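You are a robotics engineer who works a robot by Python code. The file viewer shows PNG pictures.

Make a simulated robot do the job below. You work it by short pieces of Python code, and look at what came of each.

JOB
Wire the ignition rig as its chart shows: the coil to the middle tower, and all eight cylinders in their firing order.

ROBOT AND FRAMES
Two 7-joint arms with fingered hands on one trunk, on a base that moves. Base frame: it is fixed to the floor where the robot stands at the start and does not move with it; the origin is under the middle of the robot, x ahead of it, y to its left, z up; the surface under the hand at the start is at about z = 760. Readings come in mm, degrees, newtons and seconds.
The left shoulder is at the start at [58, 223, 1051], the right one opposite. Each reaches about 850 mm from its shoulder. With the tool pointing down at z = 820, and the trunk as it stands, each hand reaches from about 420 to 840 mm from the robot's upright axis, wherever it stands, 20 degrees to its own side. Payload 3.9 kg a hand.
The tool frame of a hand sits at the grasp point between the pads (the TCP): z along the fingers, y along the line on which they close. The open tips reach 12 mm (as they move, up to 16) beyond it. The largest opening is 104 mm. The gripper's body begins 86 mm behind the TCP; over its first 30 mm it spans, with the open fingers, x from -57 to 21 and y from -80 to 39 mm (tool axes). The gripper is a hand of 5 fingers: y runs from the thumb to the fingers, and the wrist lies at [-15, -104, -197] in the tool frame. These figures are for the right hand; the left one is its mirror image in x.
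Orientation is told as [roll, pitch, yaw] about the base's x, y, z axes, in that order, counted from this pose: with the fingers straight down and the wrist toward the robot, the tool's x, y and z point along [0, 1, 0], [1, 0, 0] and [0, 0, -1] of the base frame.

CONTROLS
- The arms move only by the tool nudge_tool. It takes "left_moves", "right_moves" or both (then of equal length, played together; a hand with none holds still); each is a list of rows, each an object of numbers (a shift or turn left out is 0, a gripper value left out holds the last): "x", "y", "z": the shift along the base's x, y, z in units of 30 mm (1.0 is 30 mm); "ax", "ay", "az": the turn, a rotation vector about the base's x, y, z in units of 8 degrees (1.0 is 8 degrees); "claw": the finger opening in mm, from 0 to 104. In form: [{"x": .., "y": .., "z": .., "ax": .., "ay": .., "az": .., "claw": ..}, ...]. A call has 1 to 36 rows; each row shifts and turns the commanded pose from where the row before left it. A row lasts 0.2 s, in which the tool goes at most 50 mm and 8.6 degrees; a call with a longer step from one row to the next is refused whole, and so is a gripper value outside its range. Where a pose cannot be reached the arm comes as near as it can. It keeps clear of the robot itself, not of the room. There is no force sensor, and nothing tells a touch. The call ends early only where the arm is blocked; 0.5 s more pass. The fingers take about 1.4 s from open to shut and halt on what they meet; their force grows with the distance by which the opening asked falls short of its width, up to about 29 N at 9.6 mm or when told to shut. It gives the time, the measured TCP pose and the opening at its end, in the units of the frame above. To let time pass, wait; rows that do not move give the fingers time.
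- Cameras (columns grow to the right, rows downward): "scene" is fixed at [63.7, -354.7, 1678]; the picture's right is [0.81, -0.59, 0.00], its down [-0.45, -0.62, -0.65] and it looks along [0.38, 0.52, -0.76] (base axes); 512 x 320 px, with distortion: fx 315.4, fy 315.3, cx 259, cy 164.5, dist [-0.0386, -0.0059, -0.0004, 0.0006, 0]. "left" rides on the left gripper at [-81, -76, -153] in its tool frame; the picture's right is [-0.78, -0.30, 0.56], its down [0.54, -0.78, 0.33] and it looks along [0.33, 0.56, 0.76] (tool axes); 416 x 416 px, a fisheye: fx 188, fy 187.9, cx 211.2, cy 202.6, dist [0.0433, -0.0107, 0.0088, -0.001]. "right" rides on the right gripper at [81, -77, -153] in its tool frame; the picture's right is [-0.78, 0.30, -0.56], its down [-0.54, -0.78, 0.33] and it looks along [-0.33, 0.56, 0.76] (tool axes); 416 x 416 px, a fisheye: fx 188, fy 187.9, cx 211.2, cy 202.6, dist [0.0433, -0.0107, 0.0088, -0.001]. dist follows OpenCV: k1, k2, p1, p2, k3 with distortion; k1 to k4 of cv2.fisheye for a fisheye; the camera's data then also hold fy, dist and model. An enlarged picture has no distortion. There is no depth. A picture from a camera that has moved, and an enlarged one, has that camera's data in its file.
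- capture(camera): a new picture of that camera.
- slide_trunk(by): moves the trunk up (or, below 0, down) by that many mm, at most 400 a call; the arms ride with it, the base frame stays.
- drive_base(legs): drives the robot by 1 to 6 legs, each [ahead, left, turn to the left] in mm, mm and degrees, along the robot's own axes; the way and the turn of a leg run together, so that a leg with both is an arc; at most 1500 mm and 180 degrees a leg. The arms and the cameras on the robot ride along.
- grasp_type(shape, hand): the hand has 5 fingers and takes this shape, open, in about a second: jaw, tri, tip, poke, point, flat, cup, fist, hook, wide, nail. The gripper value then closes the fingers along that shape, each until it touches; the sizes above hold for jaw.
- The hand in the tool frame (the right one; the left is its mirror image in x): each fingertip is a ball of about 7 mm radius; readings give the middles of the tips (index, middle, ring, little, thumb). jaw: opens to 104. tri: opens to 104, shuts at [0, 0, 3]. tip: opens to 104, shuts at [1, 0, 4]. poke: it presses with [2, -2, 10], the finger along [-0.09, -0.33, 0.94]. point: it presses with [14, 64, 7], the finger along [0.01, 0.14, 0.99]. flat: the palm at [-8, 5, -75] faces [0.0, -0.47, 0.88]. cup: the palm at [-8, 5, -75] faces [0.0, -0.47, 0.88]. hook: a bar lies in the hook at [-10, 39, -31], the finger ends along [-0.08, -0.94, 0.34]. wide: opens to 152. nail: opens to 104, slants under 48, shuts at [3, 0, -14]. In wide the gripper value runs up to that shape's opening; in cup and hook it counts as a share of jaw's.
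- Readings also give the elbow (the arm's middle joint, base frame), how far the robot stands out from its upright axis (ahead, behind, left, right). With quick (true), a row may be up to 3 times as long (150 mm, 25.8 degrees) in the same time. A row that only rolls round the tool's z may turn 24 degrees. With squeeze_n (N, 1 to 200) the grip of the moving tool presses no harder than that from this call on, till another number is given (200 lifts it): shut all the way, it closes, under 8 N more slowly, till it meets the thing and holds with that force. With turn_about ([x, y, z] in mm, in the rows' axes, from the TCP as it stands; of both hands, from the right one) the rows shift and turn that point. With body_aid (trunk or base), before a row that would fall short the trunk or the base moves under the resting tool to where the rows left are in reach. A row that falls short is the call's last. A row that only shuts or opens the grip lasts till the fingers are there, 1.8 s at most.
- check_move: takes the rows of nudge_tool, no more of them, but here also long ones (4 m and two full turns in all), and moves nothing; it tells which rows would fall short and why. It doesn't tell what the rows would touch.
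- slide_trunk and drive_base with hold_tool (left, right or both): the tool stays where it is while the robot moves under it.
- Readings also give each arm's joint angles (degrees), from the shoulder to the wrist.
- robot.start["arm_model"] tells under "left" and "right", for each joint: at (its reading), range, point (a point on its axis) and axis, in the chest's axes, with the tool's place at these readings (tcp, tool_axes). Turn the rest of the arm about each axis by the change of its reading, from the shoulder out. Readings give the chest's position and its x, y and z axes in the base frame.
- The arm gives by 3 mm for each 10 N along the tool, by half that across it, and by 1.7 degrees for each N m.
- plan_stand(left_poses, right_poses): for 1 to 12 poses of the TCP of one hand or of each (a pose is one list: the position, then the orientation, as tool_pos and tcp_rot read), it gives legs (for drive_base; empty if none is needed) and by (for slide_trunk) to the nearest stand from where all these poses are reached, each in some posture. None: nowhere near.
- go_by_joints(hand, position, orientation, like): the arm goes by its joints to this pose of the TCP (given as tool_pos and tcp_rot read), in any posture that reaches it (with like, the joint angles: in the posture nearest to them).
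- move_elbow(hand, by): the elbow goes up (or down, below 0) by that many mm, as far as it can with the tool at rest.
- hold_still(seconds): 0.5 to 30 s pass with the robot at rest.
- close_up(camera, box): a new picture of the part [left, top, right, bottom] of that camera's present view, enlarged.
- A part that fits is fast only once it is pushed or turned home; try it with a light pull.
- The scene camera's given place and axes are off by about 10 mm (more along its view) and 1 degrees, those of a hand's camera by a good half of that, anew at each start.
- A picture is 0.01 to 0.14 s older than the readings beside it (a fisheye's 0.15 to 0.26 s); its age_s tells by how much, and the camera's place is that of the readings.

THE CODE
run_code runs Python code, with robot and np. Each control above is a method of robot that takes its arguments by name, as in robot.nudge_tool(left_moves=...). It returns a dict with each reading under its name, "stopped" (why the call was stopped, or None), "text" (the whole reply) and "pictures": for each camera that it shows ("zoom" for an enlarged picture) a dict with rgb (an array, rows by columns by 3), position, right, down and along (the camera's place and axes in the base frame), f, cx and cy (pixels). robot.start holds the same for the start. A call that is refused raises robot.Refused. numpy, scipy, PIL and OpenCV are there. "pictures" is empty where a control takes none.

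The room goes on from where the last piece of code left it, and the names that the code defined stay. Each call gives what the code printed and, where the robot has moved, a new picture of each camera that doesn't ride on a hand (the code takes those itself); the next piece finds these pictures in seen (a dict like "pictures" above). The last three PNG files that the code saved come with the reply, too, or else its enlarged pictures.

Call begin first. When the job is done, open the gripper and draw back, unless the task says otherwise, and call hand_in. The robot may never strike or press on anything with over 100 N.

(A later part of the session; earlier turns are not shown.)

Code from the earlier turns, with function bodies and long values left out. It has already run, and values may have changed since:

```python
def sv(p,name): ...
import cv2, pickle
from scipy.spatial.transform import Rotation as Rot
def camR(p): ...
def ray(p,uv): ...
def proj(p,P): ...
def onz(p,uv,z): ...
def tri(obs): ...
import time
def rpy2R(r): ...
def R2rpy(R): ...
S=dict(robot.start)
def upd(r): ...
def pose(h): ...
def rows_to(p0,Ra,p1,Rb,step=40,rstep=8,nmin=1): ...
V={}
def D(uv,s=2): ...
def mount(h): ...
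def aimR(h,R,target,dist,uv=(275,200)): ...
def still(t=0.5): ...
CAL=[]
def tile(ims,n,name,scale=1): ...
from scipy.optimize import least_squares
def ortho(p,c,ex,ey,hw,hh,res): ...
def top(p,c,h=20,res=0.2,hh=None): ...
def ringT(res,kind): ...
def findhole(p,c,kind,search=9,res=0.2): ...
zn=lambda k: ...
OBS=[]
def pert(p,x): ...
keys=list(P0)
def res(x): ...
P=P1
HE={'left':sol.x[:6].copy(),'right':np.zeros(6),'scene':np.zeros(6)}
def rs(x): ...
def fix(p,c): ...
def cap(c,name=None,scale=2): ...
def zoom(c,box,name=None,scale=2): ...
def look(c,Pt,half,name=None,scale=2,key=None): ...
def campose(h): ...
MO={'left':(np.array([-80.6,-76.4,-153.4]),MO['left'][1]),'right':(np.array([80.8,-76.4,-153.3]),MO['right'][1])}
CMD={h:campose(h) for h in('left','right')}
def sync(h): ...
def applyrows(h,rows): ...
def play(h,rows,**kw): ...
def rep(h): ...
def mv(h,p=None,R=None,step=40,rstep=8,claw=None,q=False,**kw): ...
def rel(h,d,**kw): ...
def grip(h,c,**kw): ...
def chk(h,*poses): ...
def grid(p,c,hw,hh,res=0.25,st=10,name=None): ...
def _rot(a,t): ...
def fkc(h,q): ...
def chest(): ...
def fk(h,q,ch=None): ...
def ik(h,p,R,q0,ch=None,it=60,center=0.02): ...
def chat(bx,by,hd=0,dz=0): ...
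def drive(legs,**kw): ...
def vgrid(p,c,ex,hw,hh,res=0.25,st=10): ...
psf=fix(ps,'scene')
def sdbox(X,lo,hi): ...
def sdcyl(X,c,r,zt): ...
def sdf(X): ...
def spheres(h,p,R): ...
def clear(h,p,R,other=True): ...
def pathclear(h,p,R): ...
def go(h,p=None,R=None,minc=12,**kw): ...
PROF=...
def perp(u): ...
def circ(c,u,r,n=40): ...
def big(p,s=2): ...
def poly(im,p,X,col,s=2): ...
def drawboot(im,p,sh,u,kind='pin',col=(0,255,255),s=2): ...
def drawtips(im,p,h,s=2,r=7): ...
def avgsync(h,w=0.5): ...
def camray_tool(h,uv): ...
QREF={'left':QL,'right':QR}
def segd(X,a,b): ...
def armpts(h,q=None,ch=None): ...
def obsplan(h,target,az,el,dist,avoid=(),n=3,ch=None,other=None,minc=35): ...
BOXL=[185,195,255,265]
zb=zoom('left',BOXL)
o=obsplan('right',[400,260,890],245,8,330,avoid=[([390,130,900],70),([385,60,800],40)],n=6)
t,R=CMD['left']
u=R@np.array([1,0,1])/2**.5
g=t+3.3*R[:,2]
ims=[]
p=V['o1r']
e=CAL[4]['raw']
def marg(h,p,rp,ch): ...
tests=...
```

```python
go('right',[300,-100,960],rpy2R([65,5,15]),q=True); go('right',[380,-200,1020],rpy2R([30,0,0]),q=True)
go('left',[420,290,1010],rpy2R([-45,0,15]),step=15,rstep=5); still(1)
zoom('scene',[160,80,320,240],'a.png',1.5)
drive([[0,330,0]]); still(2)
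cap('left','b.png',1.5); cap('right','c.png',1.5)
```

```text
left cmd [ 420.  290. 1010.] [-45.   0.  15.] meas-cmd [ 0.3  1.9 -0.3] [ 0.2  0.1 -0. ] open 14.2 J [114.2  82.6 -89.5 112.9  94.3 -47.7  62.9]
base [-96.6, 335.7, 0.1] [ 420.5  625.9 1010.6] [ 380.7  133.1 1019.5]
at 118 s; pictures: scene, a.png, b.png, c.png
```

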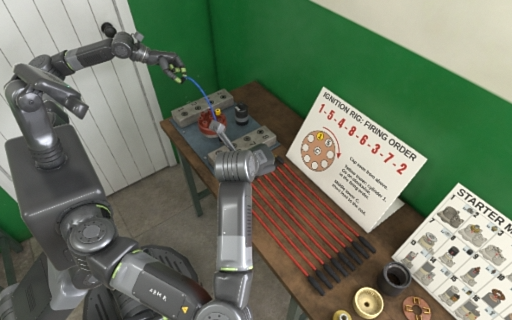

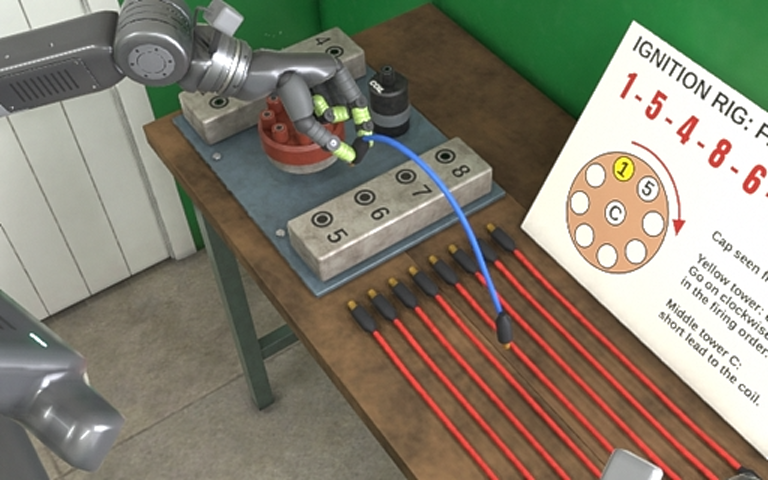

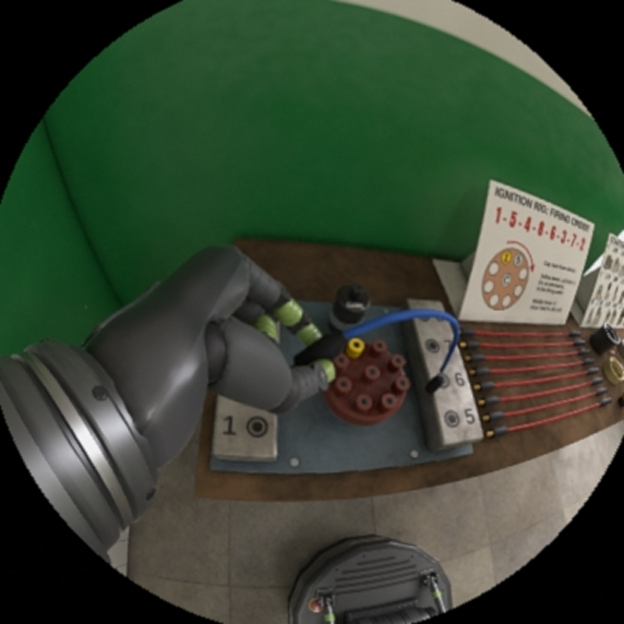

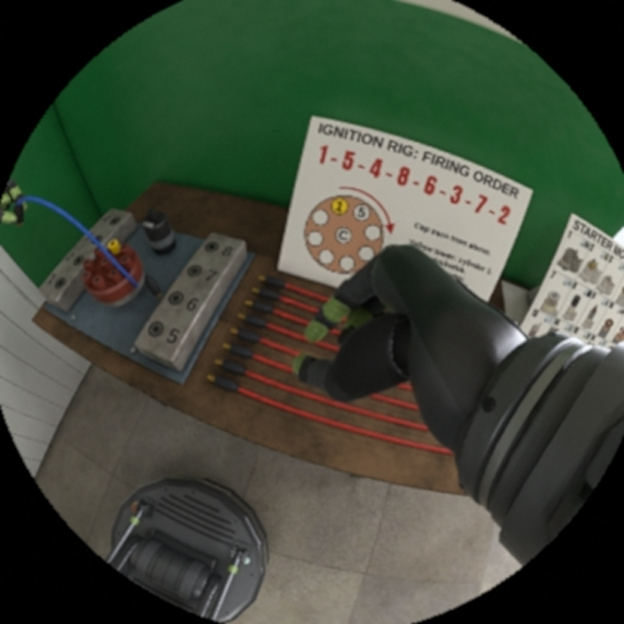

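```python
go('left',[300,740,1060],rpy2R([-30,0,15]),step=20,rstep=5)
CALR=[]
for rp,d in [([0,0,-30],400),([25,0,-10],400),([0,-15,0],420),([10,20,-55],400),([45,0,-30],420),([60,10,0],400)]:
    R=rpy2R(rp); p=aimR('right',R,[510,480,830],d,(140,200))
    print(rp,p,clear('right',p,R)[0],chk('right',(p,R)))
```

```text
left cmd [ 300.  740. 1060.] [-30.   0.  15.] meas-cmd [1.2 2.8 1. ] [-0.1  0.1  0.1] open 13.8 J [121.8  97.8 -75.  113.1 103.  -78.8  44.5]
[0, 0, -30] [ 394.4  461.6 1040. ] (147, 'wrist', 'other camera') every row is in reach
[25, 0, -10] [393.5 342.6 989.1] (160, 'index', 'bankR') every row is in reach
[0, -15, 0] [ 355.1  406.6 1024.7] (177, 'index', 'cap') every row is in reach
[10, 20, -55] [ 409.7  433.1 1043.4] (167, 'index', 'cap') every row is in reach
[45, 0, -30] [317.4 345.  939.4] (122, 'index', 'bankR') every row is in reach
[60, 10, 0] [427.6 261.3 886.3] (94, 'index', 'bankR') every row is in reach
at 125 s; pictures: scene
```

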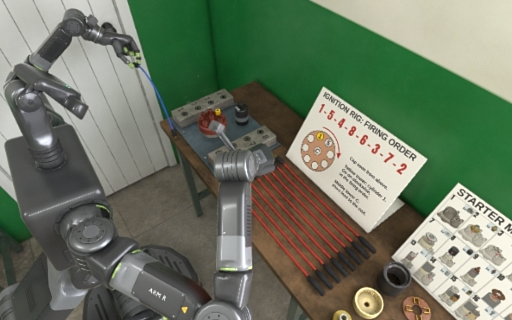

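```python
zoom('left',BOXL,'c.png',1.3); print(S['left_opening'])
for rp,d in [([0,0,-30],400),([0,-15,0],420),([10,20,-55],400),([25,0,-10],400),([45,0,-30],420),([60,10,0],400)]:
    R=rpy2R(rp); p=aimR('right',R,[510,480,830],d,(140,200))
    go('right',p,R,q=True); still(0.6)
    e=dict(raw=cap('right'),cmd=CMD['right'],z={})
    for nm,c,hf in [('cap',P['C'],36),('K',P['K'],35),('W12',(P['W1']+P['W2'])/2,35),('W34',(P['W3']+P['W4'])/2,35),('W56',(P['W5']+P['W6'])/2,35),('W78',(P['W7']+P['W8'])/2,35)]:
        e['z'][nm]=look('right',c,hf)
    CALR.append(e)
OBR=[]
for i,e in enumerate(CALR):
    # coarse then fine
    ob=[]
    for k in P:
        p=e['z'][zn(k)]; X,s=findhole(p,P[k],'W' if k[0]=='W' else 'T',13,0.2)
        if s>(0.85 if k[0]=='W' else 0.5):
            X,s=findhole(p,X,'W' if k[0]=='W' else 'T',1.5,0.1); ob.append((k,i,p,proj(p,X)[0]))
    OBR+=ob; print(i,len(ob),np.mean([onz(p,uv,P[k][2])[0]-P[k] for k,_,p,uv in ob],0))
def resr(x):
    he=x[:6]; off=x[6:9]; pv=x[9:].reshape(-1,6); r=[]
    for k,i,p,uv in OBR: r+=list((proj(pert(p,he+pv[i]),P[k]+off)[0]-uv)/0.3)
    r+=list(he/np.array([5,5,5,.6,.6,.6]))+list(off/np.array([1.5,1.5,1.5]))+list((pv/np.array([.7,.7,.7,.12,.12,.12])).ravel())
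    return np.array(r)
sr=least_squares(resr,np.zeros(9+6*len(CALR)),loss='soft_l1')
print(np.round(sr.x[:9],2).tolist(),np.sqrt(np.mean(sr.fun[:2*len(OBR)]**2))*.3); print(np.round(sr.x[9:].reshape(-1,6),2).tolist())
```

```text
13.8
0 18 [3.6 2.2 0. ]
1 18 [0.9 2.8 0. ]
2 18 [ 6.8 -2.2  0. ]
3 18 [2.4 1.5 0. ]
4 18 [5.6 1.7 0. ]
5 16 [3.7 4.2 0. ]
[1.19, 4.1, -7.2, -0.16, 0.79, 0.09, -0.17, -2.39, -2.2] 0.1378756835202974
[[0.06, -0.39, -0.17, -0.05, 0.15, -0.0], [-0.57, 0.01, 0.79, -0.04, -0.03, -0.02], [0.73, 0.78, -0.33, -0.04, -0.05, -0.04], [0.14, -0.14, -0.31, 0.03, -0.05, 0.04], [-0.26, 0.14, 0.24, 0.03, 0.04, 0.06], [0.01, -0.14, -0.08, 0.07, 0.0, -0.03]]
at 146 s; pictures: scene, c.png
```

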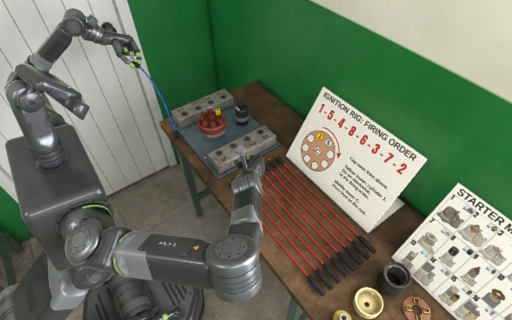

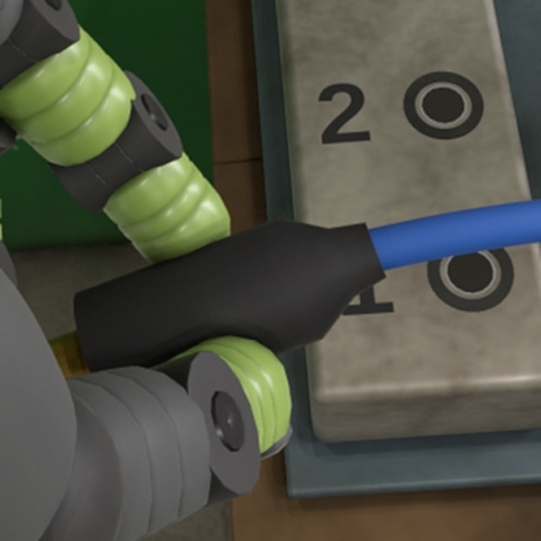

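```python
ALLO=[(k,0,i,p,uv) for k,i,p,uv in OBS]+[(k,1,i+6,p,uv) for k,i,p,uv in OBR]
import collections
GR=collections.defaultdict(list)
for k,c,i,p,uv in ALLO: GR[(c,i,id(p))].append((keys.index(k),p,uv))
def resj(x):
    he=x[:12].reshape(2,6); pv=x[12:84].reshape(-1,6); X=x[84:].reshape(-1,3); r=[]
    for (c,i,_),L in GR.items():
        r.append(((proj(pert(L[0][1],he[c]+pv[i]),X[[l[0] for l in L]])-np.array([l[2] for l in L]))/0.25).ravel())
    r+=[(he/np.array([5,5,6,.6,.6,.6])).ravel(),(pv/np.array([.6,.6,.6,.08,.08,.08])).ravel()]
    return np.concatenate(r)
sj=least_squares(resj,np.r_[HE['left'],sr.x[:6],np.zeros(72),np.array([P[k] for k in keys]).ravel()],loss='soft_l1')
print(np.round(sj.x[:12],2).tolist(),np.round(np.sqrt(np.diag(np.linalg.inv(sj.jac.T@sj.jac)))[[0,1,2,6,7,8,-3,-2,-1]],2).tolist())
Pn={k:v for k,v in zip(keys,sj.x[84:].reshape(-1,3))}; print(Pn['C']-P['C'],Pn['W1']-P['W1'],Pn['W8']-P['W8'])
P=Pn; HE['left']=sj.x[:6].copy(); HE['right']=sj.x[6:12].copy()
s1=least_squares(rs,HE['scene'],loss='soft_l1'); HE['scene']=s1.x; print(s1.x)
for k in P: print(k,P[k],end='; ')
cap('right','a.png'); cap('left','b.png',1.5)
```

```text
[1.8, 2.81, -2.84, 0.04, 0.23, -0.17, 2.5, 3.85, -10.94, -0.19, 0.77, 0.02] [1.62, 0.67, 3.54, 1.82, 0.71, 3.75, 0.68, 0.54, 0.83]
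[-0.7 -1.7 -1.7] [-1.4 -0.4 -2.3] [ 0.7 -2.8 -2.2]
[ 2.8 -9.1 -0.7  0.3 -0.1  0.5]
W1 [415.3 668.  815.2]; W2 [479.4 667.9 815.3]; W3 [543.4 667.9 815.3]; W4 [607.4 667.8 815.3]; W5 [415.2 387.6 815.4]; W6 [479.3 387.6 815.4]; W7 [543.3 387.6 815.4]; W8 [607.3 387.6 815.4]; K [611.5 527.8 870.4]; T1 [510.2 543.8 870.4]; T2 [510.1 511.7 870.5]; T3 [487.4 488.9 870.5]; T4 [455.2 488.9 870.5]; T5 [432.5 511.7 870.5]; T6 [432.5 543.9 870.5]; T7 [455.2 566.6 870.5]; T8 [487.5 566.6 870.5]; C [471.3 527.7 870.5];
at 147 s; pictures: a.png, b.png
```

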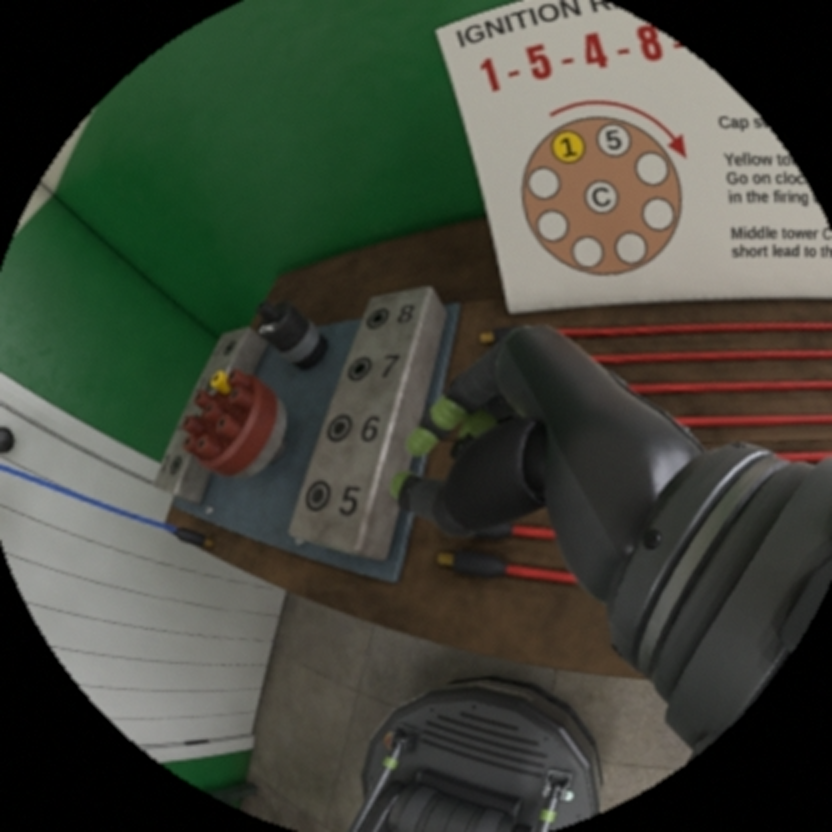

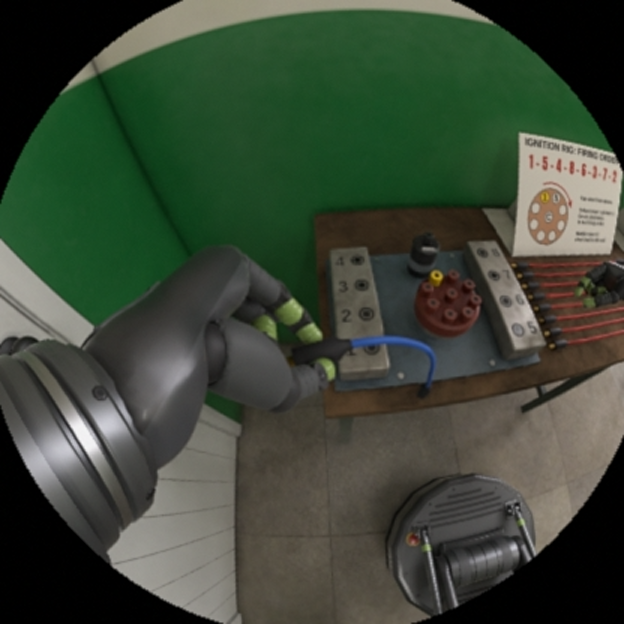

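```python
def _like(c,typ):
    r,g,b=c[...,0],c[...,1],c[...,2]
    if typ==0:
        v=c.mean(-1); ch=c.max(-1)-c.min(-1)
        return np.exp(-(np.maximum(0,v-70)/22)**2)*np.exp(-(np.maximum(0,ch-5)/8)**2)
    s=(r-b)/(r+8); q=g/(r+1)
    return np.clip((s-0.45)/0.15,0,1)*np.exp(-(np.maximum(0,np.abs(q-0.72)-0.12)/0.06)**2)
def _samples(kind):
    L=[]  # (mode,t,r,slope,angle,type,weight)
    pf=PROF[kind]; ty=1 if kind=='pin' else 0
    for t in np.linspace(pf[1][0],-1,10): L+=[(0,t,pf[1][1],0,s,ty,1) for s in(1,-1)]
    for t in np.linspace(1,29,14): L+=[(0,t,8.5,0,s,0,1) for s in(1,-1)]
    for t in np.linspace(32,40,5): L+=[(0,t,8.5-(t-30)*4.8/11.5,-4.8/11.5,s,0,1) for s in(1,-1)]
    for a in np.radians([-60,-40,-20,0,20,40,60]): L.append((1,pf[0][0],pf[0][1],0,a,ty,1.2))
    for a in np.radians([-75,-60,-45,45,60,75] if kind=='pin' else [-72,72]): L.append((1,0,8.5,0,a,0,1.2))
    for a in np.radians([-50,-25,0,25,50]): L.append((2,41.5,3.7,0,a,0,0.6))
    return np.array(L,float)
SM={k:_samples(k) for k in PROF}
def _pp(p,X):
    c=(X-p['position'])@camR(p); return np.stack([p['cx']+p['f']*c[...,0]/c[...,2],p['cy']+p['f']*c[...,1]/c[...,2]],-1)
def bscore(p,img,SH,U,kind,dl):
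    M=SM[kind]; mode,t,r,sl,an,ty,w=M.T
    v=SH-p['position']; v/=np.linalg.norm(v,axis=1)[:,None]
    n=np.cross(U,v); n/=np.linalg.norm(n,axis=1)[:,None]
    m=np.cross(n,U); cs=(U*v).sum(1); up=U-cs[:,None]*v; up/=np.linalg.norm(up,axis=1)[:,None]
    m*=np.sign((m*up).sum(1)+1e-9)[:,None]
    n,m,Ux,up=[a[:,None] for a in(n,m,U,up)]
    cn=np.where(mode==0,an,np.sin(an))[None,:,None]; cm=np.where(mode==0,0,np.cos(an)*np.where(mode==1,1,-1))[None,:,None]
    X=SH[:,None]-Ux*t[None,:,None]+r[None,:,None]*(cn*n+cm*m)
    N=np.where((mode==0)[None,:,None],cn*n+sl[None,:,None]*up,cn*n*np.abs(cs)[:,None,None]+cm*up)
    N/=np.linalg.norm(N,axis=2)[...,None]
    a=_pp(p,X-N*dl).astype(np.float32); b=_pp(p,X+N*dl).astype(np.float32)
    ci=cv2.remap(img,a[...,0],a[...,1],cv2.INTER_LINEAR,borderValue=(0,255,0)); co=cv2.remap(img,b[...,0],b[...,1],cv2.INTER_LINEAR,borderValue=(0,255,0))
    li=np.where(ty[None]==0,_like(ci,0),_like(ci,1)); lo=np.where(ty[None]==0,_like(co,0),_like(co,1))
    d=np.linalg.norm(ci-co,axis=2)
    return (li*(d/(d+14))*(1-0.45*lo)*w[None]).sum(1)
def fitboot(pics,sh,u,kind,sp=4.,sa=8.,prior=None,seed=0,N=500):
    rng=np.random.default_rng(seed); sh=np.array(sh,float);u=np.array(u,float);u/=np.linalg.norm(u); a,b=perp(u); g0=sh-12*u
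    mu=np.zeros(5); C=np.diag([sp,sp,sp,np.radians(sa),np.radians(sa)])**2
    def dec(Z):
        U=u+Z[:,3:4]*a+Z[:,4:5]*b; U/=np.linalg.norm(U,axis=1)[:,None]; return g0+Z[:,:3]+12*U,U
    for dl,its in([(2.0,5),(1.2,4)] if sp>2 else [(1.2,3)])+[(0.7,5),(0.45,6)]:
        ims=[cv2.GaussianBlur(p['rgb'].astype(np.float32),(0,0),max(0.6,0.45*dl*p['f']/np.dot(sh-p['position'],p['along']))) for p in pics]
        for _ in range(its):
            Z=rng.multivariate_normal(mu,C,N); Z[0]=mu; SH,U=dec(Z)
            ss=[bscore(p,im,SH,U,kind,dl) for p,im in zip(pics,ims)]; s=sum(ss)
            if prior: s=s-prior(SH,U)
            E=Z[np.argsort(-s)[:N//12]]; C=0.35*C+0.65*((E-mu).T@(E-mu)/len(E))*0.6+0.4*0.65*np.cov(E.T)+np.diag([.03,.03,.03,.001,.001])**2; mu=E.mean(0)
    SH,U=dec(mu[None]); return SH[0],U[0],[round(float(bscore(p,im,SH,U,kind,dl)[0]),1) for p,im in zip(pics,ims)]
def crop(p,X,half_mm=45,size=520):
    """virtual upright view of picture p centred on X"""
    d=np.array(X)-p['position']; L=np.linalg.norm(d); d/=L
    rt=np.cross(d,[0,0,1.]) if abs(d[2])<0.95 else np.array([0,-1.,0])-d*(-d[1]); rt/=np.linalg.norm(rt); dn=np.cross(d,rt)
    q=dict(position=p['position'],right=rt,down=dn,along=d,f=size/2/half_mm*L,cx=(size-1)/2,cy=(size-1)/2,cam=p.get('cam'))
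    v,u_=np.mgrid[:size,:size]; W=p['position']+d+((u_-q['cx'])/q['f'])[...,None]*rt+((v-q['cy'])/q['f'])[...,None]*dn
    uv=proj(p,W.reshape(-1,3)).reshape(size,size,2).astype(np.float32)
    q['rgb']=cv2.remap(p['rgb'],uv[...,0],uv[...,1],cv2.INTER_CUBIC); return q
def show(pics,X,boots=(),holes=(),name='a.png',half=45,size=480,gain=1.25):
    ims=[];Q=[]
    for p in pics:
        q=crop(p,X,half,size); im=np.ascontiguousarray(np.clip(255*(q['rgb']/255.)**(1/gain),0,255).astype(np.uint8)); Q.append(q)
        for sh,u,k in boots: drawboot(im,q,sh,u,k,s=1)
        for c,r in holes: poly(im,q,circ(np.array(c),np.array([0,0,1.]),r),(255,255,0),1)
        cv2.putText(im,str(p.get('cam')),(4,14),0,0.5,(255,255,255),1,cv2.LINE_AA); ims.append(im)
    if name: tile(ims,min(len(ims),3),name)
    return Q
go('right',[380,150,900],rpy2R([60,0,0]),q=True,claw=34)
go('left',[300,735,1140],step=15,q=True); go('left',[320,520,1140],step=15); still(2)
X0=np.array([345,395,860.])
pics=[look(c,X0,h) for c,h in(('right',55),('left',40),('scene',35))]
Q=show(pics,X0,half=90)
```

```text
left cmd [ 320.  520. 1140.] [-30.   0.  15.] meas-cmd [ 1.9 -0.7 -1.1] [ 0.1 -0.2 -0.1] open 14.3 J [131.5  63.1 -71.6 121.5  95.6 -87.7  88.5]
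at 158 s; pictures: scene, a.png
```

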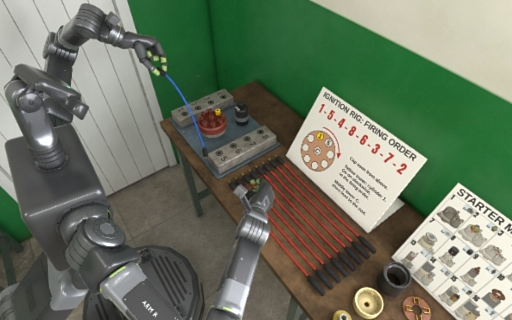

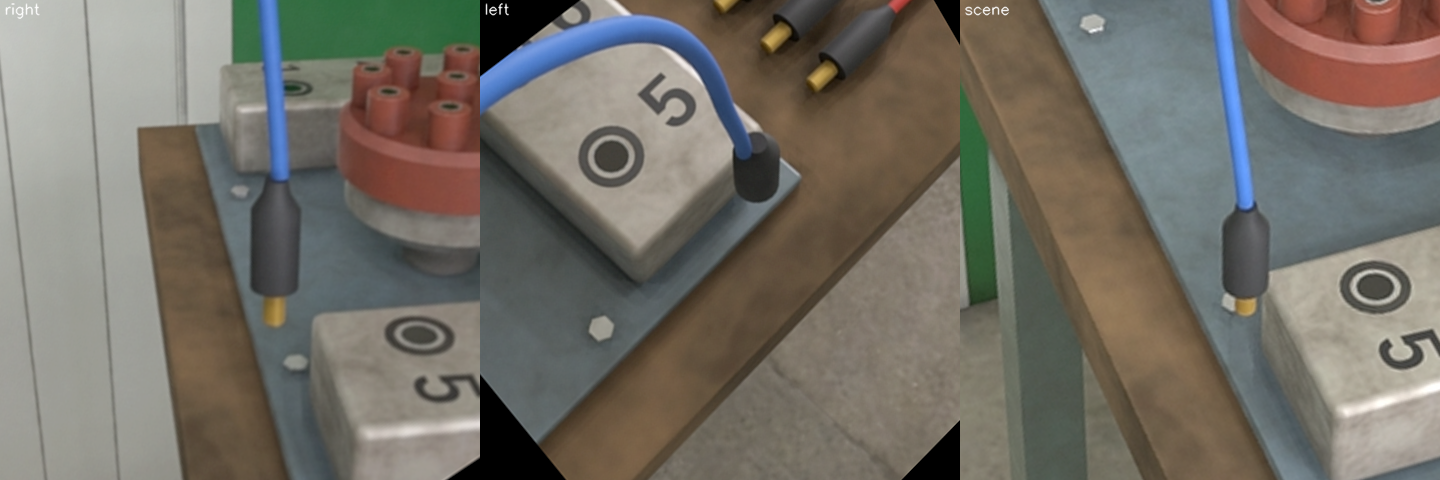

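```python
J,e1=tri([(Q[0],(280,181)),(Q[1],(744-480,150)),(Q[2],(1245-960,208))]); T,e2=tri([(Q[0],(274,324)),(Q[2],(1245-960,311))]); print(J,e1,T,e2,np.linalg.norm(T-J))
u=(T-J)/np.linalg.norm(T-J); sh=J+41.5*u
pics=[look(c,sh,h) for c,h in(('right',35),('left',35),('scene',27))]
t0=time.time(); sh,u,sc=fitboot(pics,sh,u,'pin',2.5,5); print(sh,np.round(u,3).tolist(),sc,time.time()-t0)
show(pics,sh-14*u,[(sh,u,'pin')],half=36)
```

```text
[354.8 373.  894. ] [1.0529739688573423, 0.8209334988259799, 0.4127016528243965] [356.5 378.2 832.5] [0.83742543073158, 0.8374254307315419] 61.71471231362837
[351.8 375.2 851.7] [-0.0, 0.035, -0.999] [36.2, 25.0, 20.2] 1.7886576652526855
at 163 s; pictures: a.png
```

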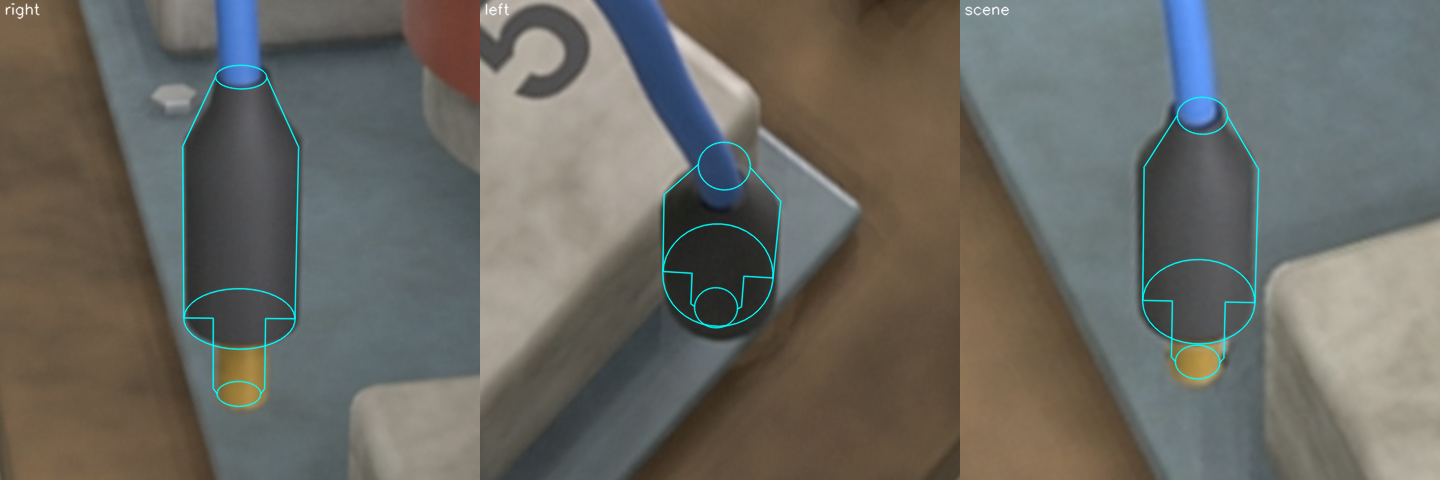

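```python
still(12)
def measure(sh,u,kind,cams=('right','left','scene'),sp=3,sa=6,name='a.png',holes=(),prior=None,half=36,extra=()):
    sh=np.array(sh,float);u=np.array(u,float)
    pics=[look(c,sh-8*u,27 if c=='scene' else 35) for c in cams]+list(extra)
    sh,u,sc=fitboot(pics,sh,u,kind,sp,sa,prior); print('boot',sh,np.round(u,3).tolist(),sc)
    global Q,PICS; PICS=pics
    Q=show(pics,sh-8*u,[(sh,u,kind)],holes,name=name,half=half)
    return sh,u
sh,u=measure(sh,u,'pin'); still(0.7); sh,u=measure(sh,u,'pin')
def graspR(h,u,az,a=45):
    """tool orientation that holds a boot with tip direction u, tilt a, pinch axis as near as can be to horizontal azimuth az (tool y)"""
    y=np.array([np.cos(np.radians(az)),np.sin(np.radians(az)),0]); y=y-(y@u)*u; y/=np.linalg.norm(y)
    s=1 if h=='left' else -1; a=np.radians(a)
    ut=np.array([s*np.cos(a),0,np.sin(a)]); yt=np.array([0,1.,0])
    return np.c_[u,y,np.cross(u,y)]@np.c_[ut,yt,np.cross(ut,yt)].T
Rg=graspR('right',u,0); print(R2rpy(Rg))
g=sh-17*u; pg=g-Rg@np.array([0,0,1.5])
go('right',pg-Rg[:,2]*60+[0,-30,0],Rg,claw=36); go('right',pg-Rg[:,2]*30,step=20); still(1)
sh,u=measure(sh,u,'pin',name='b.png')
```

```text
boot [352.3 376.2 851.1] [-0.001, 0.036, -0.999] [37.1, 23.9, 26.6]
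boot [352.3 376.2 851.2] [-0.002, 0.036, -0.999] [38.1, 25.2, 25.9]
[47.1  0.1  0. ]
right cmd [352.4 300.5 910. ] [47.1  0.1  0. ] meas-cmd [-1.3 -1.2  0.9] [-0.1 -0.1 -0. ] open 36.2 J [  66.5   49.9  -56.4  133.  -130.6   59.7  -85.1]
right cmd [352.4 352.5 889.6] [47.1  0.1  0. ] meas-cmd [-0.1 -0.2  1. ] [ 0.1 -0.   0.1] open 36.2 J [  65.4   39.1  -60.6  130.1 -140.6   64.2  -80.7]
boot [353.2 377.  852.6] [0.036, -0.006, -0.999] [25.4, 19.9, 4.6]
at 180 s; pictures: scene, a.png, b.png
```

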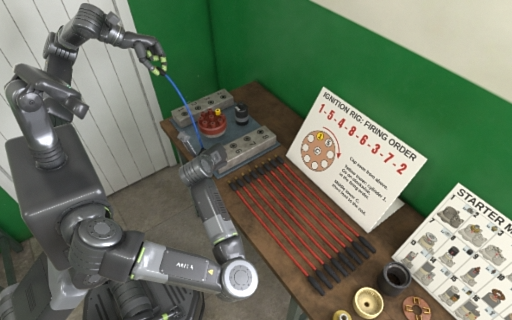

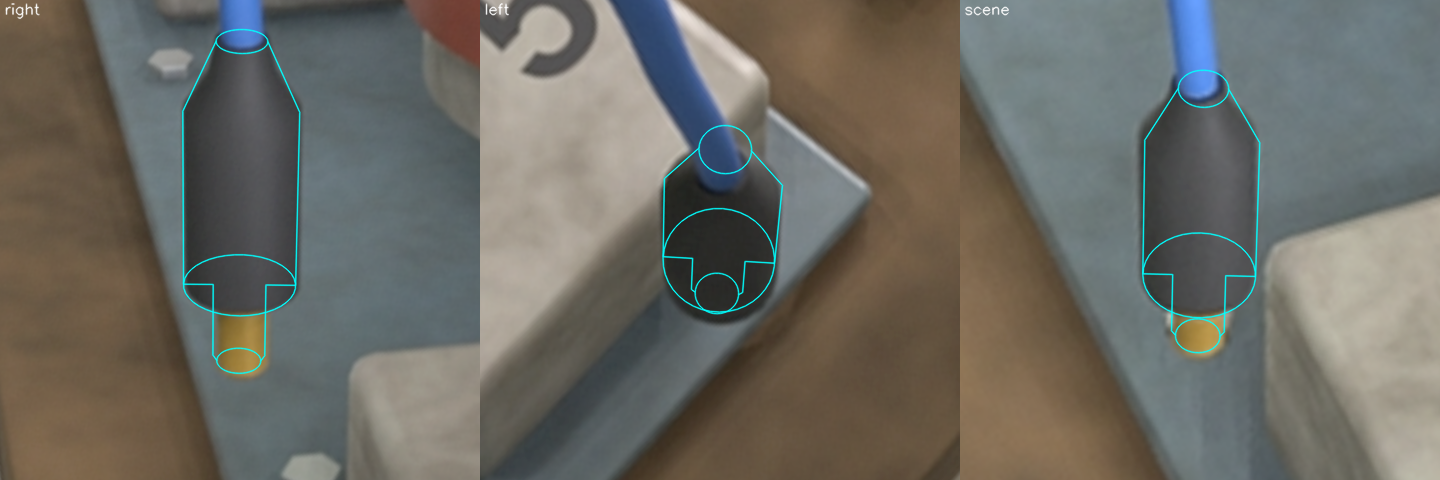

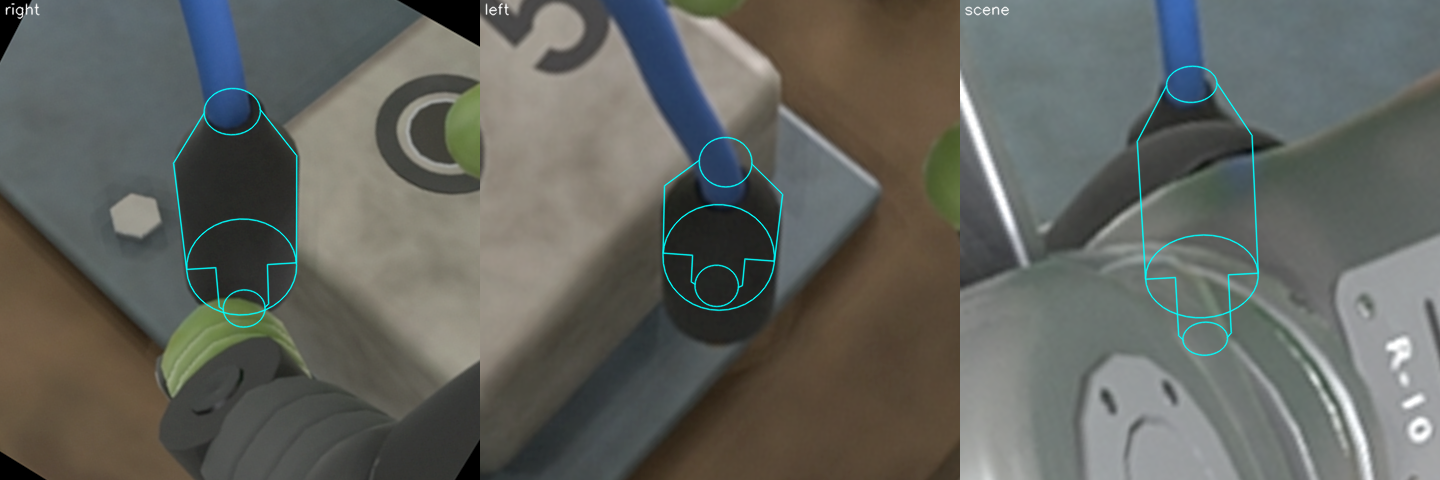

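```python
sh=np.array([352.6,376.0,851.5]); u=np.array([0,0.,-1]); g=sh-17*u
go('right',g-Rg@np.array([0,0,2.0]),step=10); still(0.5)
za=look('right',g,35); grip('right',0); still(0.5); zb=look('right',g,35); zc=look('left',g,35)
show([za,zb,zc],g,half=36); print(S['right_opening'])
```

```text
right cmd [352.6 374.5 869.9] [47.1  0.1  0. ] meas-cmd [-2.4  1.4 -0.4] [ 0.1 -0.   0.2] open 36.2 J [  63.3   35.   -63.1  128.3 -146.3   64.5  -79.4]
right open 9.8 [[1.1, 9.8, 4.1], [-9.4, -3.9, -52.4], [-0.1, -15.0, 2.7]]
9.7
at 186 s; pictures: scene, a.png
```

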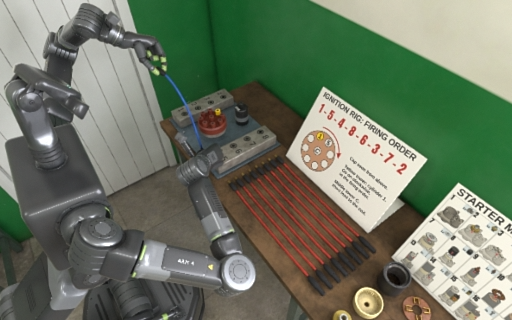

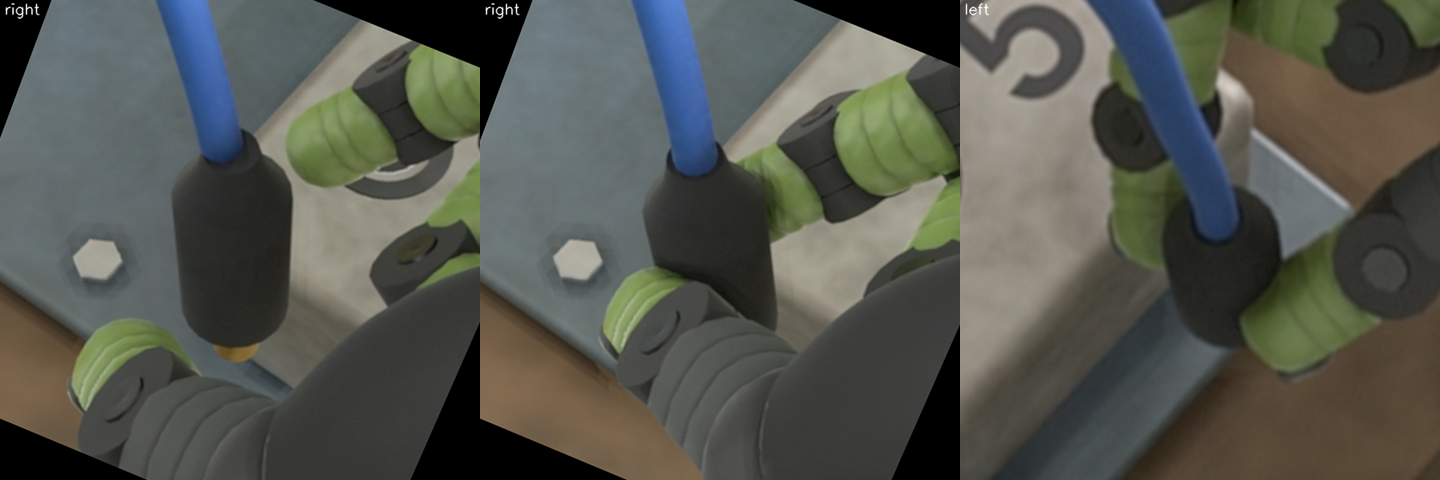

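```python
HELD={}
def toolpose_from(p,h):
    """tool pose implied by a (corrected) picture of that hand's camera"""
    Rn=camR(p)@Rot.from_rotvec(HE[h][3:6],degrees=True).as_matrix().T; c=p['position']-Rn@HE[h][:3]
    R=Rot.from_matrix(Rn@MO[h][1].T).as_matrix(); return c-R@MO[h][0],R
def held(h,kind,cams=(),name='a.png',holes=(),tg=None,half=36,pics=None,a0=None):
    t,R=CMD[h]; s=1 if h=='left' else -1
    own=zoom(h,BOXL if h=='left' else [422-255,195,422-185,265])
    pics=[own]+[look(c,t+[0,0,-5],27 if c=='scene' else 35) for c in cams]+list(pics or [])
    t,R=toolpose_from(own,h)
    ft=np.array(S[h+'_fingertips']); pin=np.array([0,(ft[0,1]+ft[4,1])/2*0.6,2.0]); g=t+R@pin
    tg=tg or HELD.get(h,{}).get('tg',17)
    def prior(SH,U):
        d=g-SH; al=-(d*U).sum(1); off=d+U*al[:,None]
        return 0.5*((al-tg)/2.5)**2+0.5*((off@R[:,1])/1.3)**2+0.5*((off**2).sum(1)/2.5**2)+0.5*((U@R[:,1])/0.07)**2
    rng=np.random.default_rng(1); A=np.radians(rng.uniform(-60,80,2500) if a0 is None else rng.normal(a0,8,2500))
    U=np.c_[s*np.cos(A),rng.normal(0,0.05,len(A)),np.sin(A)]@R.T; U/=np.linalg.norm(U,axis=1)[:,None]; SH=g+rng.normal(0,1.3,U.shape)+tg*U
    sc=sum(bscore(p,cv2.GaussianBlur(p['rgb'].astype(np.float32),(0,0),0.6*p['f']/np.dot(g-p['position'],p['along'])),SH,U,kind,1.3) for p in pics)-prior(SH,U)
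    i=sc.argmax(); sh,u,sc=fitboot(pics,SH[i],U[i],kind,1.5,4,prior,N=360)
    ut=R.T@u; st=R.T@(sh-t); a=np.degrees(np.arctan2(ut[2],s*ut[0])); al=(sh-g)@u
    HELD[h]=dict(ut=ut,st=st,a=a,tg=al,kind=kind)
    print(h,'held a=%.1f side=%.1f grip=%.1f'%(a,np.degrees(np.arcsin(ut[1])),al),'axis pt',st-al*ut,'sh',sh,'u',np.round(u,3).tolist(),sc)
    global Q,PICS; PICS=pics
    Q=show(pics,sh-8*u,[(sh,u,kind)],holes,name=name,half=half)
    return sh,u
def mv2(pl_,Rl,pr_,Rr,step=20,rstep=6,minc=12,**kw):
    tg={'left':(CMD['left'][0] if pl_ is None else np.array(pl_,float),CMD['left'][1] if Rl is None else Rl),'right':(CMD['right'][0] if pr_ is None else np.array(pr_,float),CMD['right'][1] if Rr is None else Rr)}
    n=max(len(rows_to(*CMD[h],*tg[h],step,rstep)) for h in tg)
    rows={h:rows_to(*CMD[h],*tg[h],1e9,1e9,n) for h in tg}
    for f in np.linspace(0.1,1,10):
        ps_={h:(CMD[h][0]+f*(tg[h][0]-CMD[h][0]),Rot.from_rotvec(f*Rot.from_matrix(tg[h][1]@CMD[h][1].T).as_rotvec()).as_matrix()@CMD[h][1]) for h in tg}
        c=min(clear(h,*ps_[h],other=False)[0] for h in tg)
        X,r=spheres('left',*ps_['left']); Y,s=spheres('right',*ps_['right']); d=(np.linalg.norm(X[:,None]-Y[None],axis=2)-r[:,None]-s[None]).min()
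        if c[0]<minc or d<10: raise Exception('clearance %s hands %.0f'%(c,d))
    m=min(n,12); t=robot.check_move(**{h+'_moves':rows_to(*CMD[h],*tg[h],1e9,1e9,m) for h in tg})['text'].split('\n')[0]
    if 'every row' not in t: raise Exception(t)
    for i in range(0,n,36):
        r=upd(robot.nudge_tool(**{h+'_moves':rows[h][i:i+36] for h in tg},**kw))
        for h in tg: applyrows(h,rows[h][i:i+36])
        for h in tg:
            e=np.linalg.norm(pose(h)[0]-CMD[h][0])
            if r.get('stopped') or e>10 or 'short' in r['text']:
                sync('left');sync('right'); raise Exception('off %s %.0f %s'%(h,e,r['text'][:300]))
    rep('left');rep('right')
held('right','pin',name='b.png')
mv2([352,600,1090],rpy2R([-10,0,0]),[352,340,930],rpy2R([45,0,0]))
mv2([352,590,960],rpy2R([-10,0,0]),None,None); still(1)
held('left','pin',['right','scene']); cap('right','c.png',1.5);
```

```text
right held a=36.9 side=2.2 grip=16.4 axis pt [-0.9 -1.3  0.8] sh [351.1 373.9 850.9] u [0.035, -0.104, -0.994] [21.3]
left cmd [ 352.  600. 1090.] [-10.   0.   0.] meas-cmd [0.3 1.4 0.5] [ 0.2 -0.  -0.1] open 13.7 J [125.8  67.1 -75.4 113.7  93.2 -90.2  52.2]
right cmd [352. 340. 930.] [45.  0.  0.] meas-cmd [1.4 0.8 1.8] [ 0.  -0.2  0. ] open 8.8 J [  71.7   39.2  -57.8  130.9 -133.1   69.9  -81.6]
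left cmd [352. 590. 960.] [-10.   0.   0.] meas-cmd [-0.6  2.9 -0.1] [ 0.2 -0.  -0.1] open 13.7 J [112.8  74.8 -83.8 127.7  79.3 -74.2  58.7]
right cmd [352. 340. 930.] [45.  0.  0.] meas-cmd [1.7 0.8 2.2] [ 0.  -0.2  0. ] open 8.8 J [  72.    39.3  -58.1  130.8 -133.    69.7  -81.4]
left held a=-31.7 side=4.0 grip=15.5 axis pt [ 1.  -1.1  3.5] sh [352.  606.6 961.1] u [0.072, 0.925, 0.374] [21.7, 15.2, 13.6]
at 196 s; pictures: scene, b.png, a.png, c.png
```

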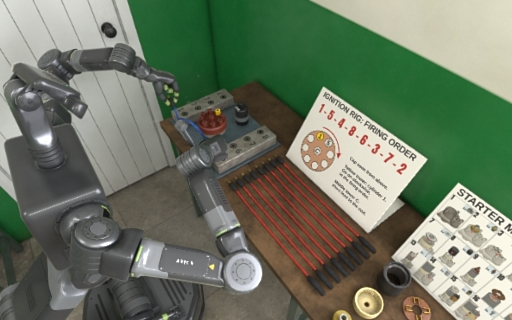

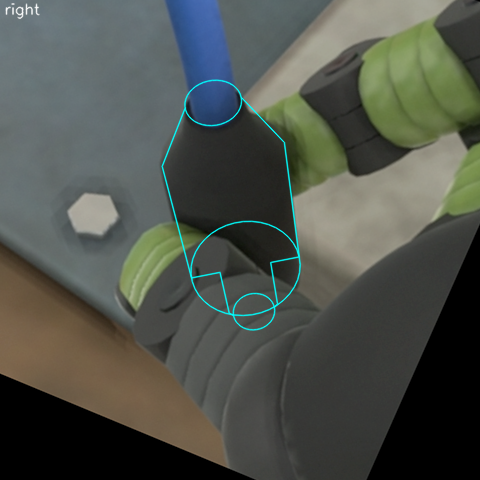

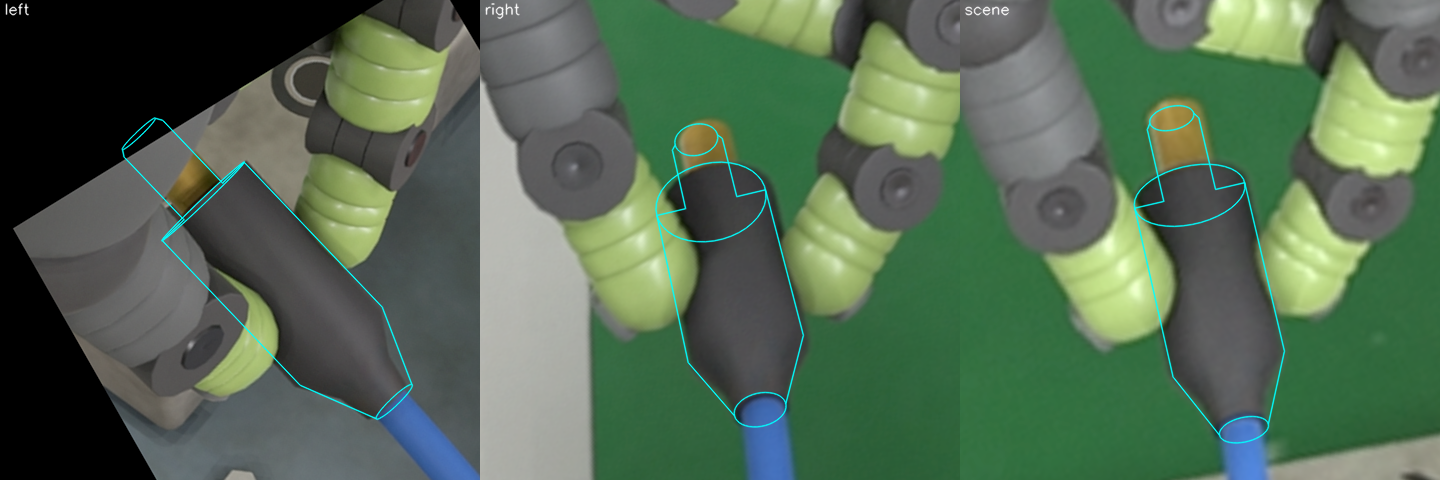

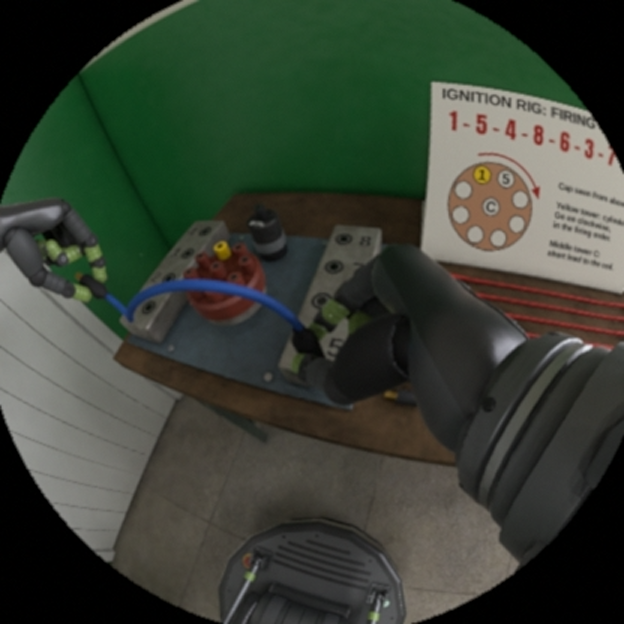

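```python
play('left',[dict(claw=0)],squeeze_n=5); still(1); print(S['left_opening'])
held('left','pin',['right','scene'],name='a.png')
mv2([352,560,930],rpy2R([-10,0,0]),None,None); still(1)
held('left','pin',['right','scene'],name='b.png'); zoom('scene',[140,60,240,190],'c.png',1.5);
```

```text
11.8
left held a=73.9 side=1.2 grip=18.7 axis pt [ 0.8 -2.7  1.8] sh [349.8 594.5 938.4] u [0.022, 0.113, -0.993] [8.8, 7.7, 3.8]
left cmd [352. 560. 930.] [-10.   0.   0.] meas-cmd [1.4 0.6 0.4] [ 0.2 -0.  -0.1] open 9.0 J [108.9  70.5 -85.7 130.7  72.3 -72.8  66.7]
right cmd [352. 340. 930.] [45.  0.  0.] meas-cmd [1.2 0.8 2. ] [ 0.  -0.2  0. ] open 8.5 J [  72.    39.3  -58.1  130.9 -133.    69.7  -81.4]
left held a=46.4 side=-3.5 grip=19.2 axis pt [-6.7 -1.5  8.3] sh [351.2 562.  907.5] u [-0.059, 0.555, -0.829] [17.6, 17.8, 23.3]
at 200 s; pictures: scene, a.png, b.png, c.png
```

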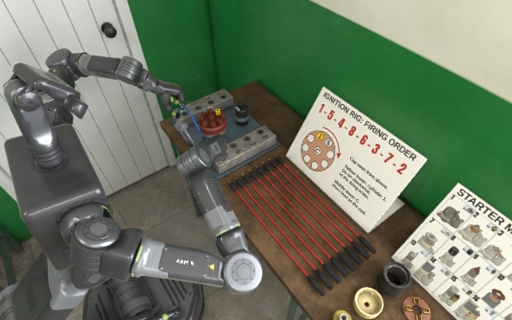

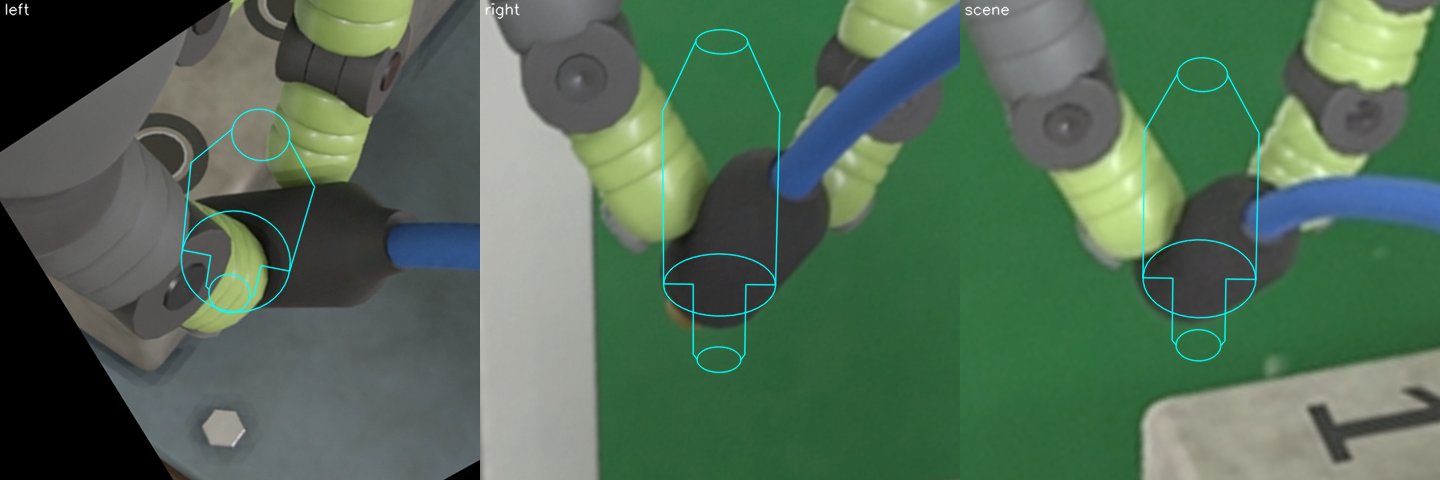

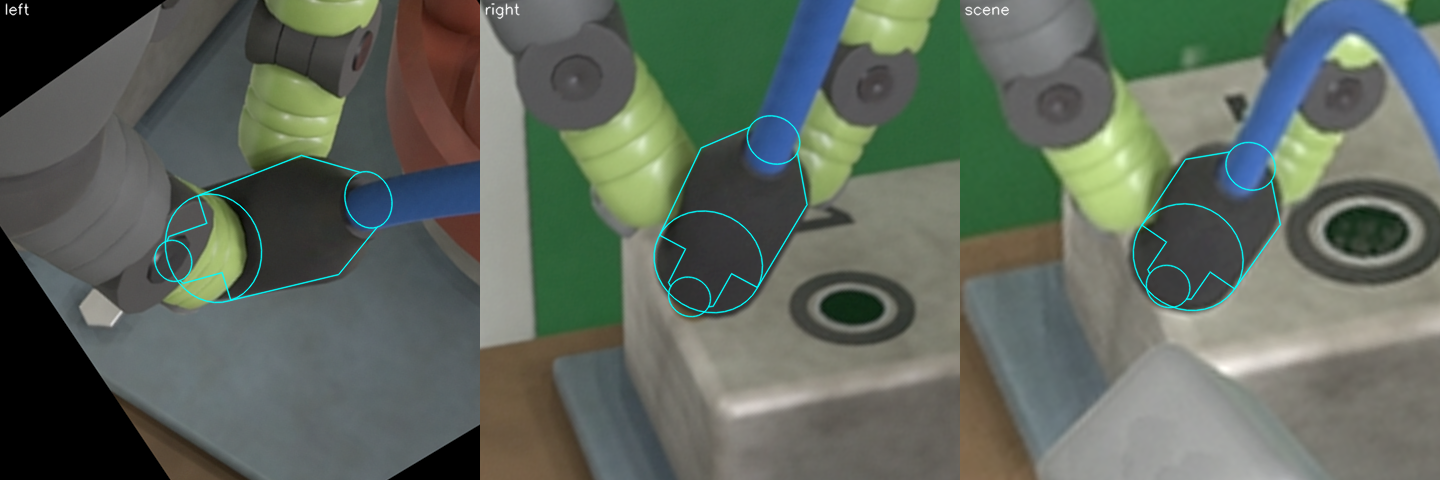

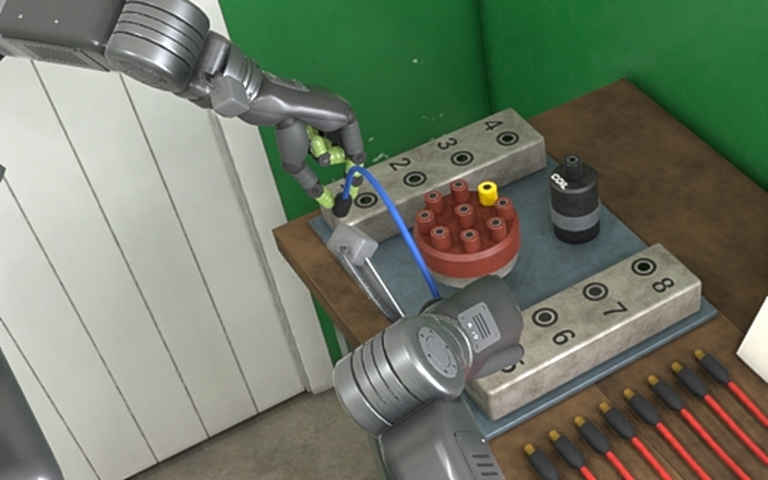

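```python
mv2([447,675,930],None,[447,455,945],None,step=12)
sh,u=held('left','pin',['right'],a0=45)
```

```text
left cmd [447. 675. 930.] [-10.   0.   0.] meas-cmd [0.1 1.8 0.6] [ 0.2 -0.  -0.1] open 10.1 J [107.2  72.2 -87.  103.5  81.7 -63.6  37. ]
right cmd [447. 455. 945.] [45.  0.  0.] meas-cmd [-0.6  0.5  4.1] [-0.2 -0.1 -0.2] open 8.6 J [  80.4   16.6  -62.7  102.1 -135.5   67.   -86.7]
left held a=27.7 side=7.5 grip=15.6 axis pt [-2.8 -0.2  7.4] sh [449.5 684.3 912.7] u [0.128, 0.786, -0.605] [8.7, 9.9]
at 204 s; pictures: scene, a.png
```

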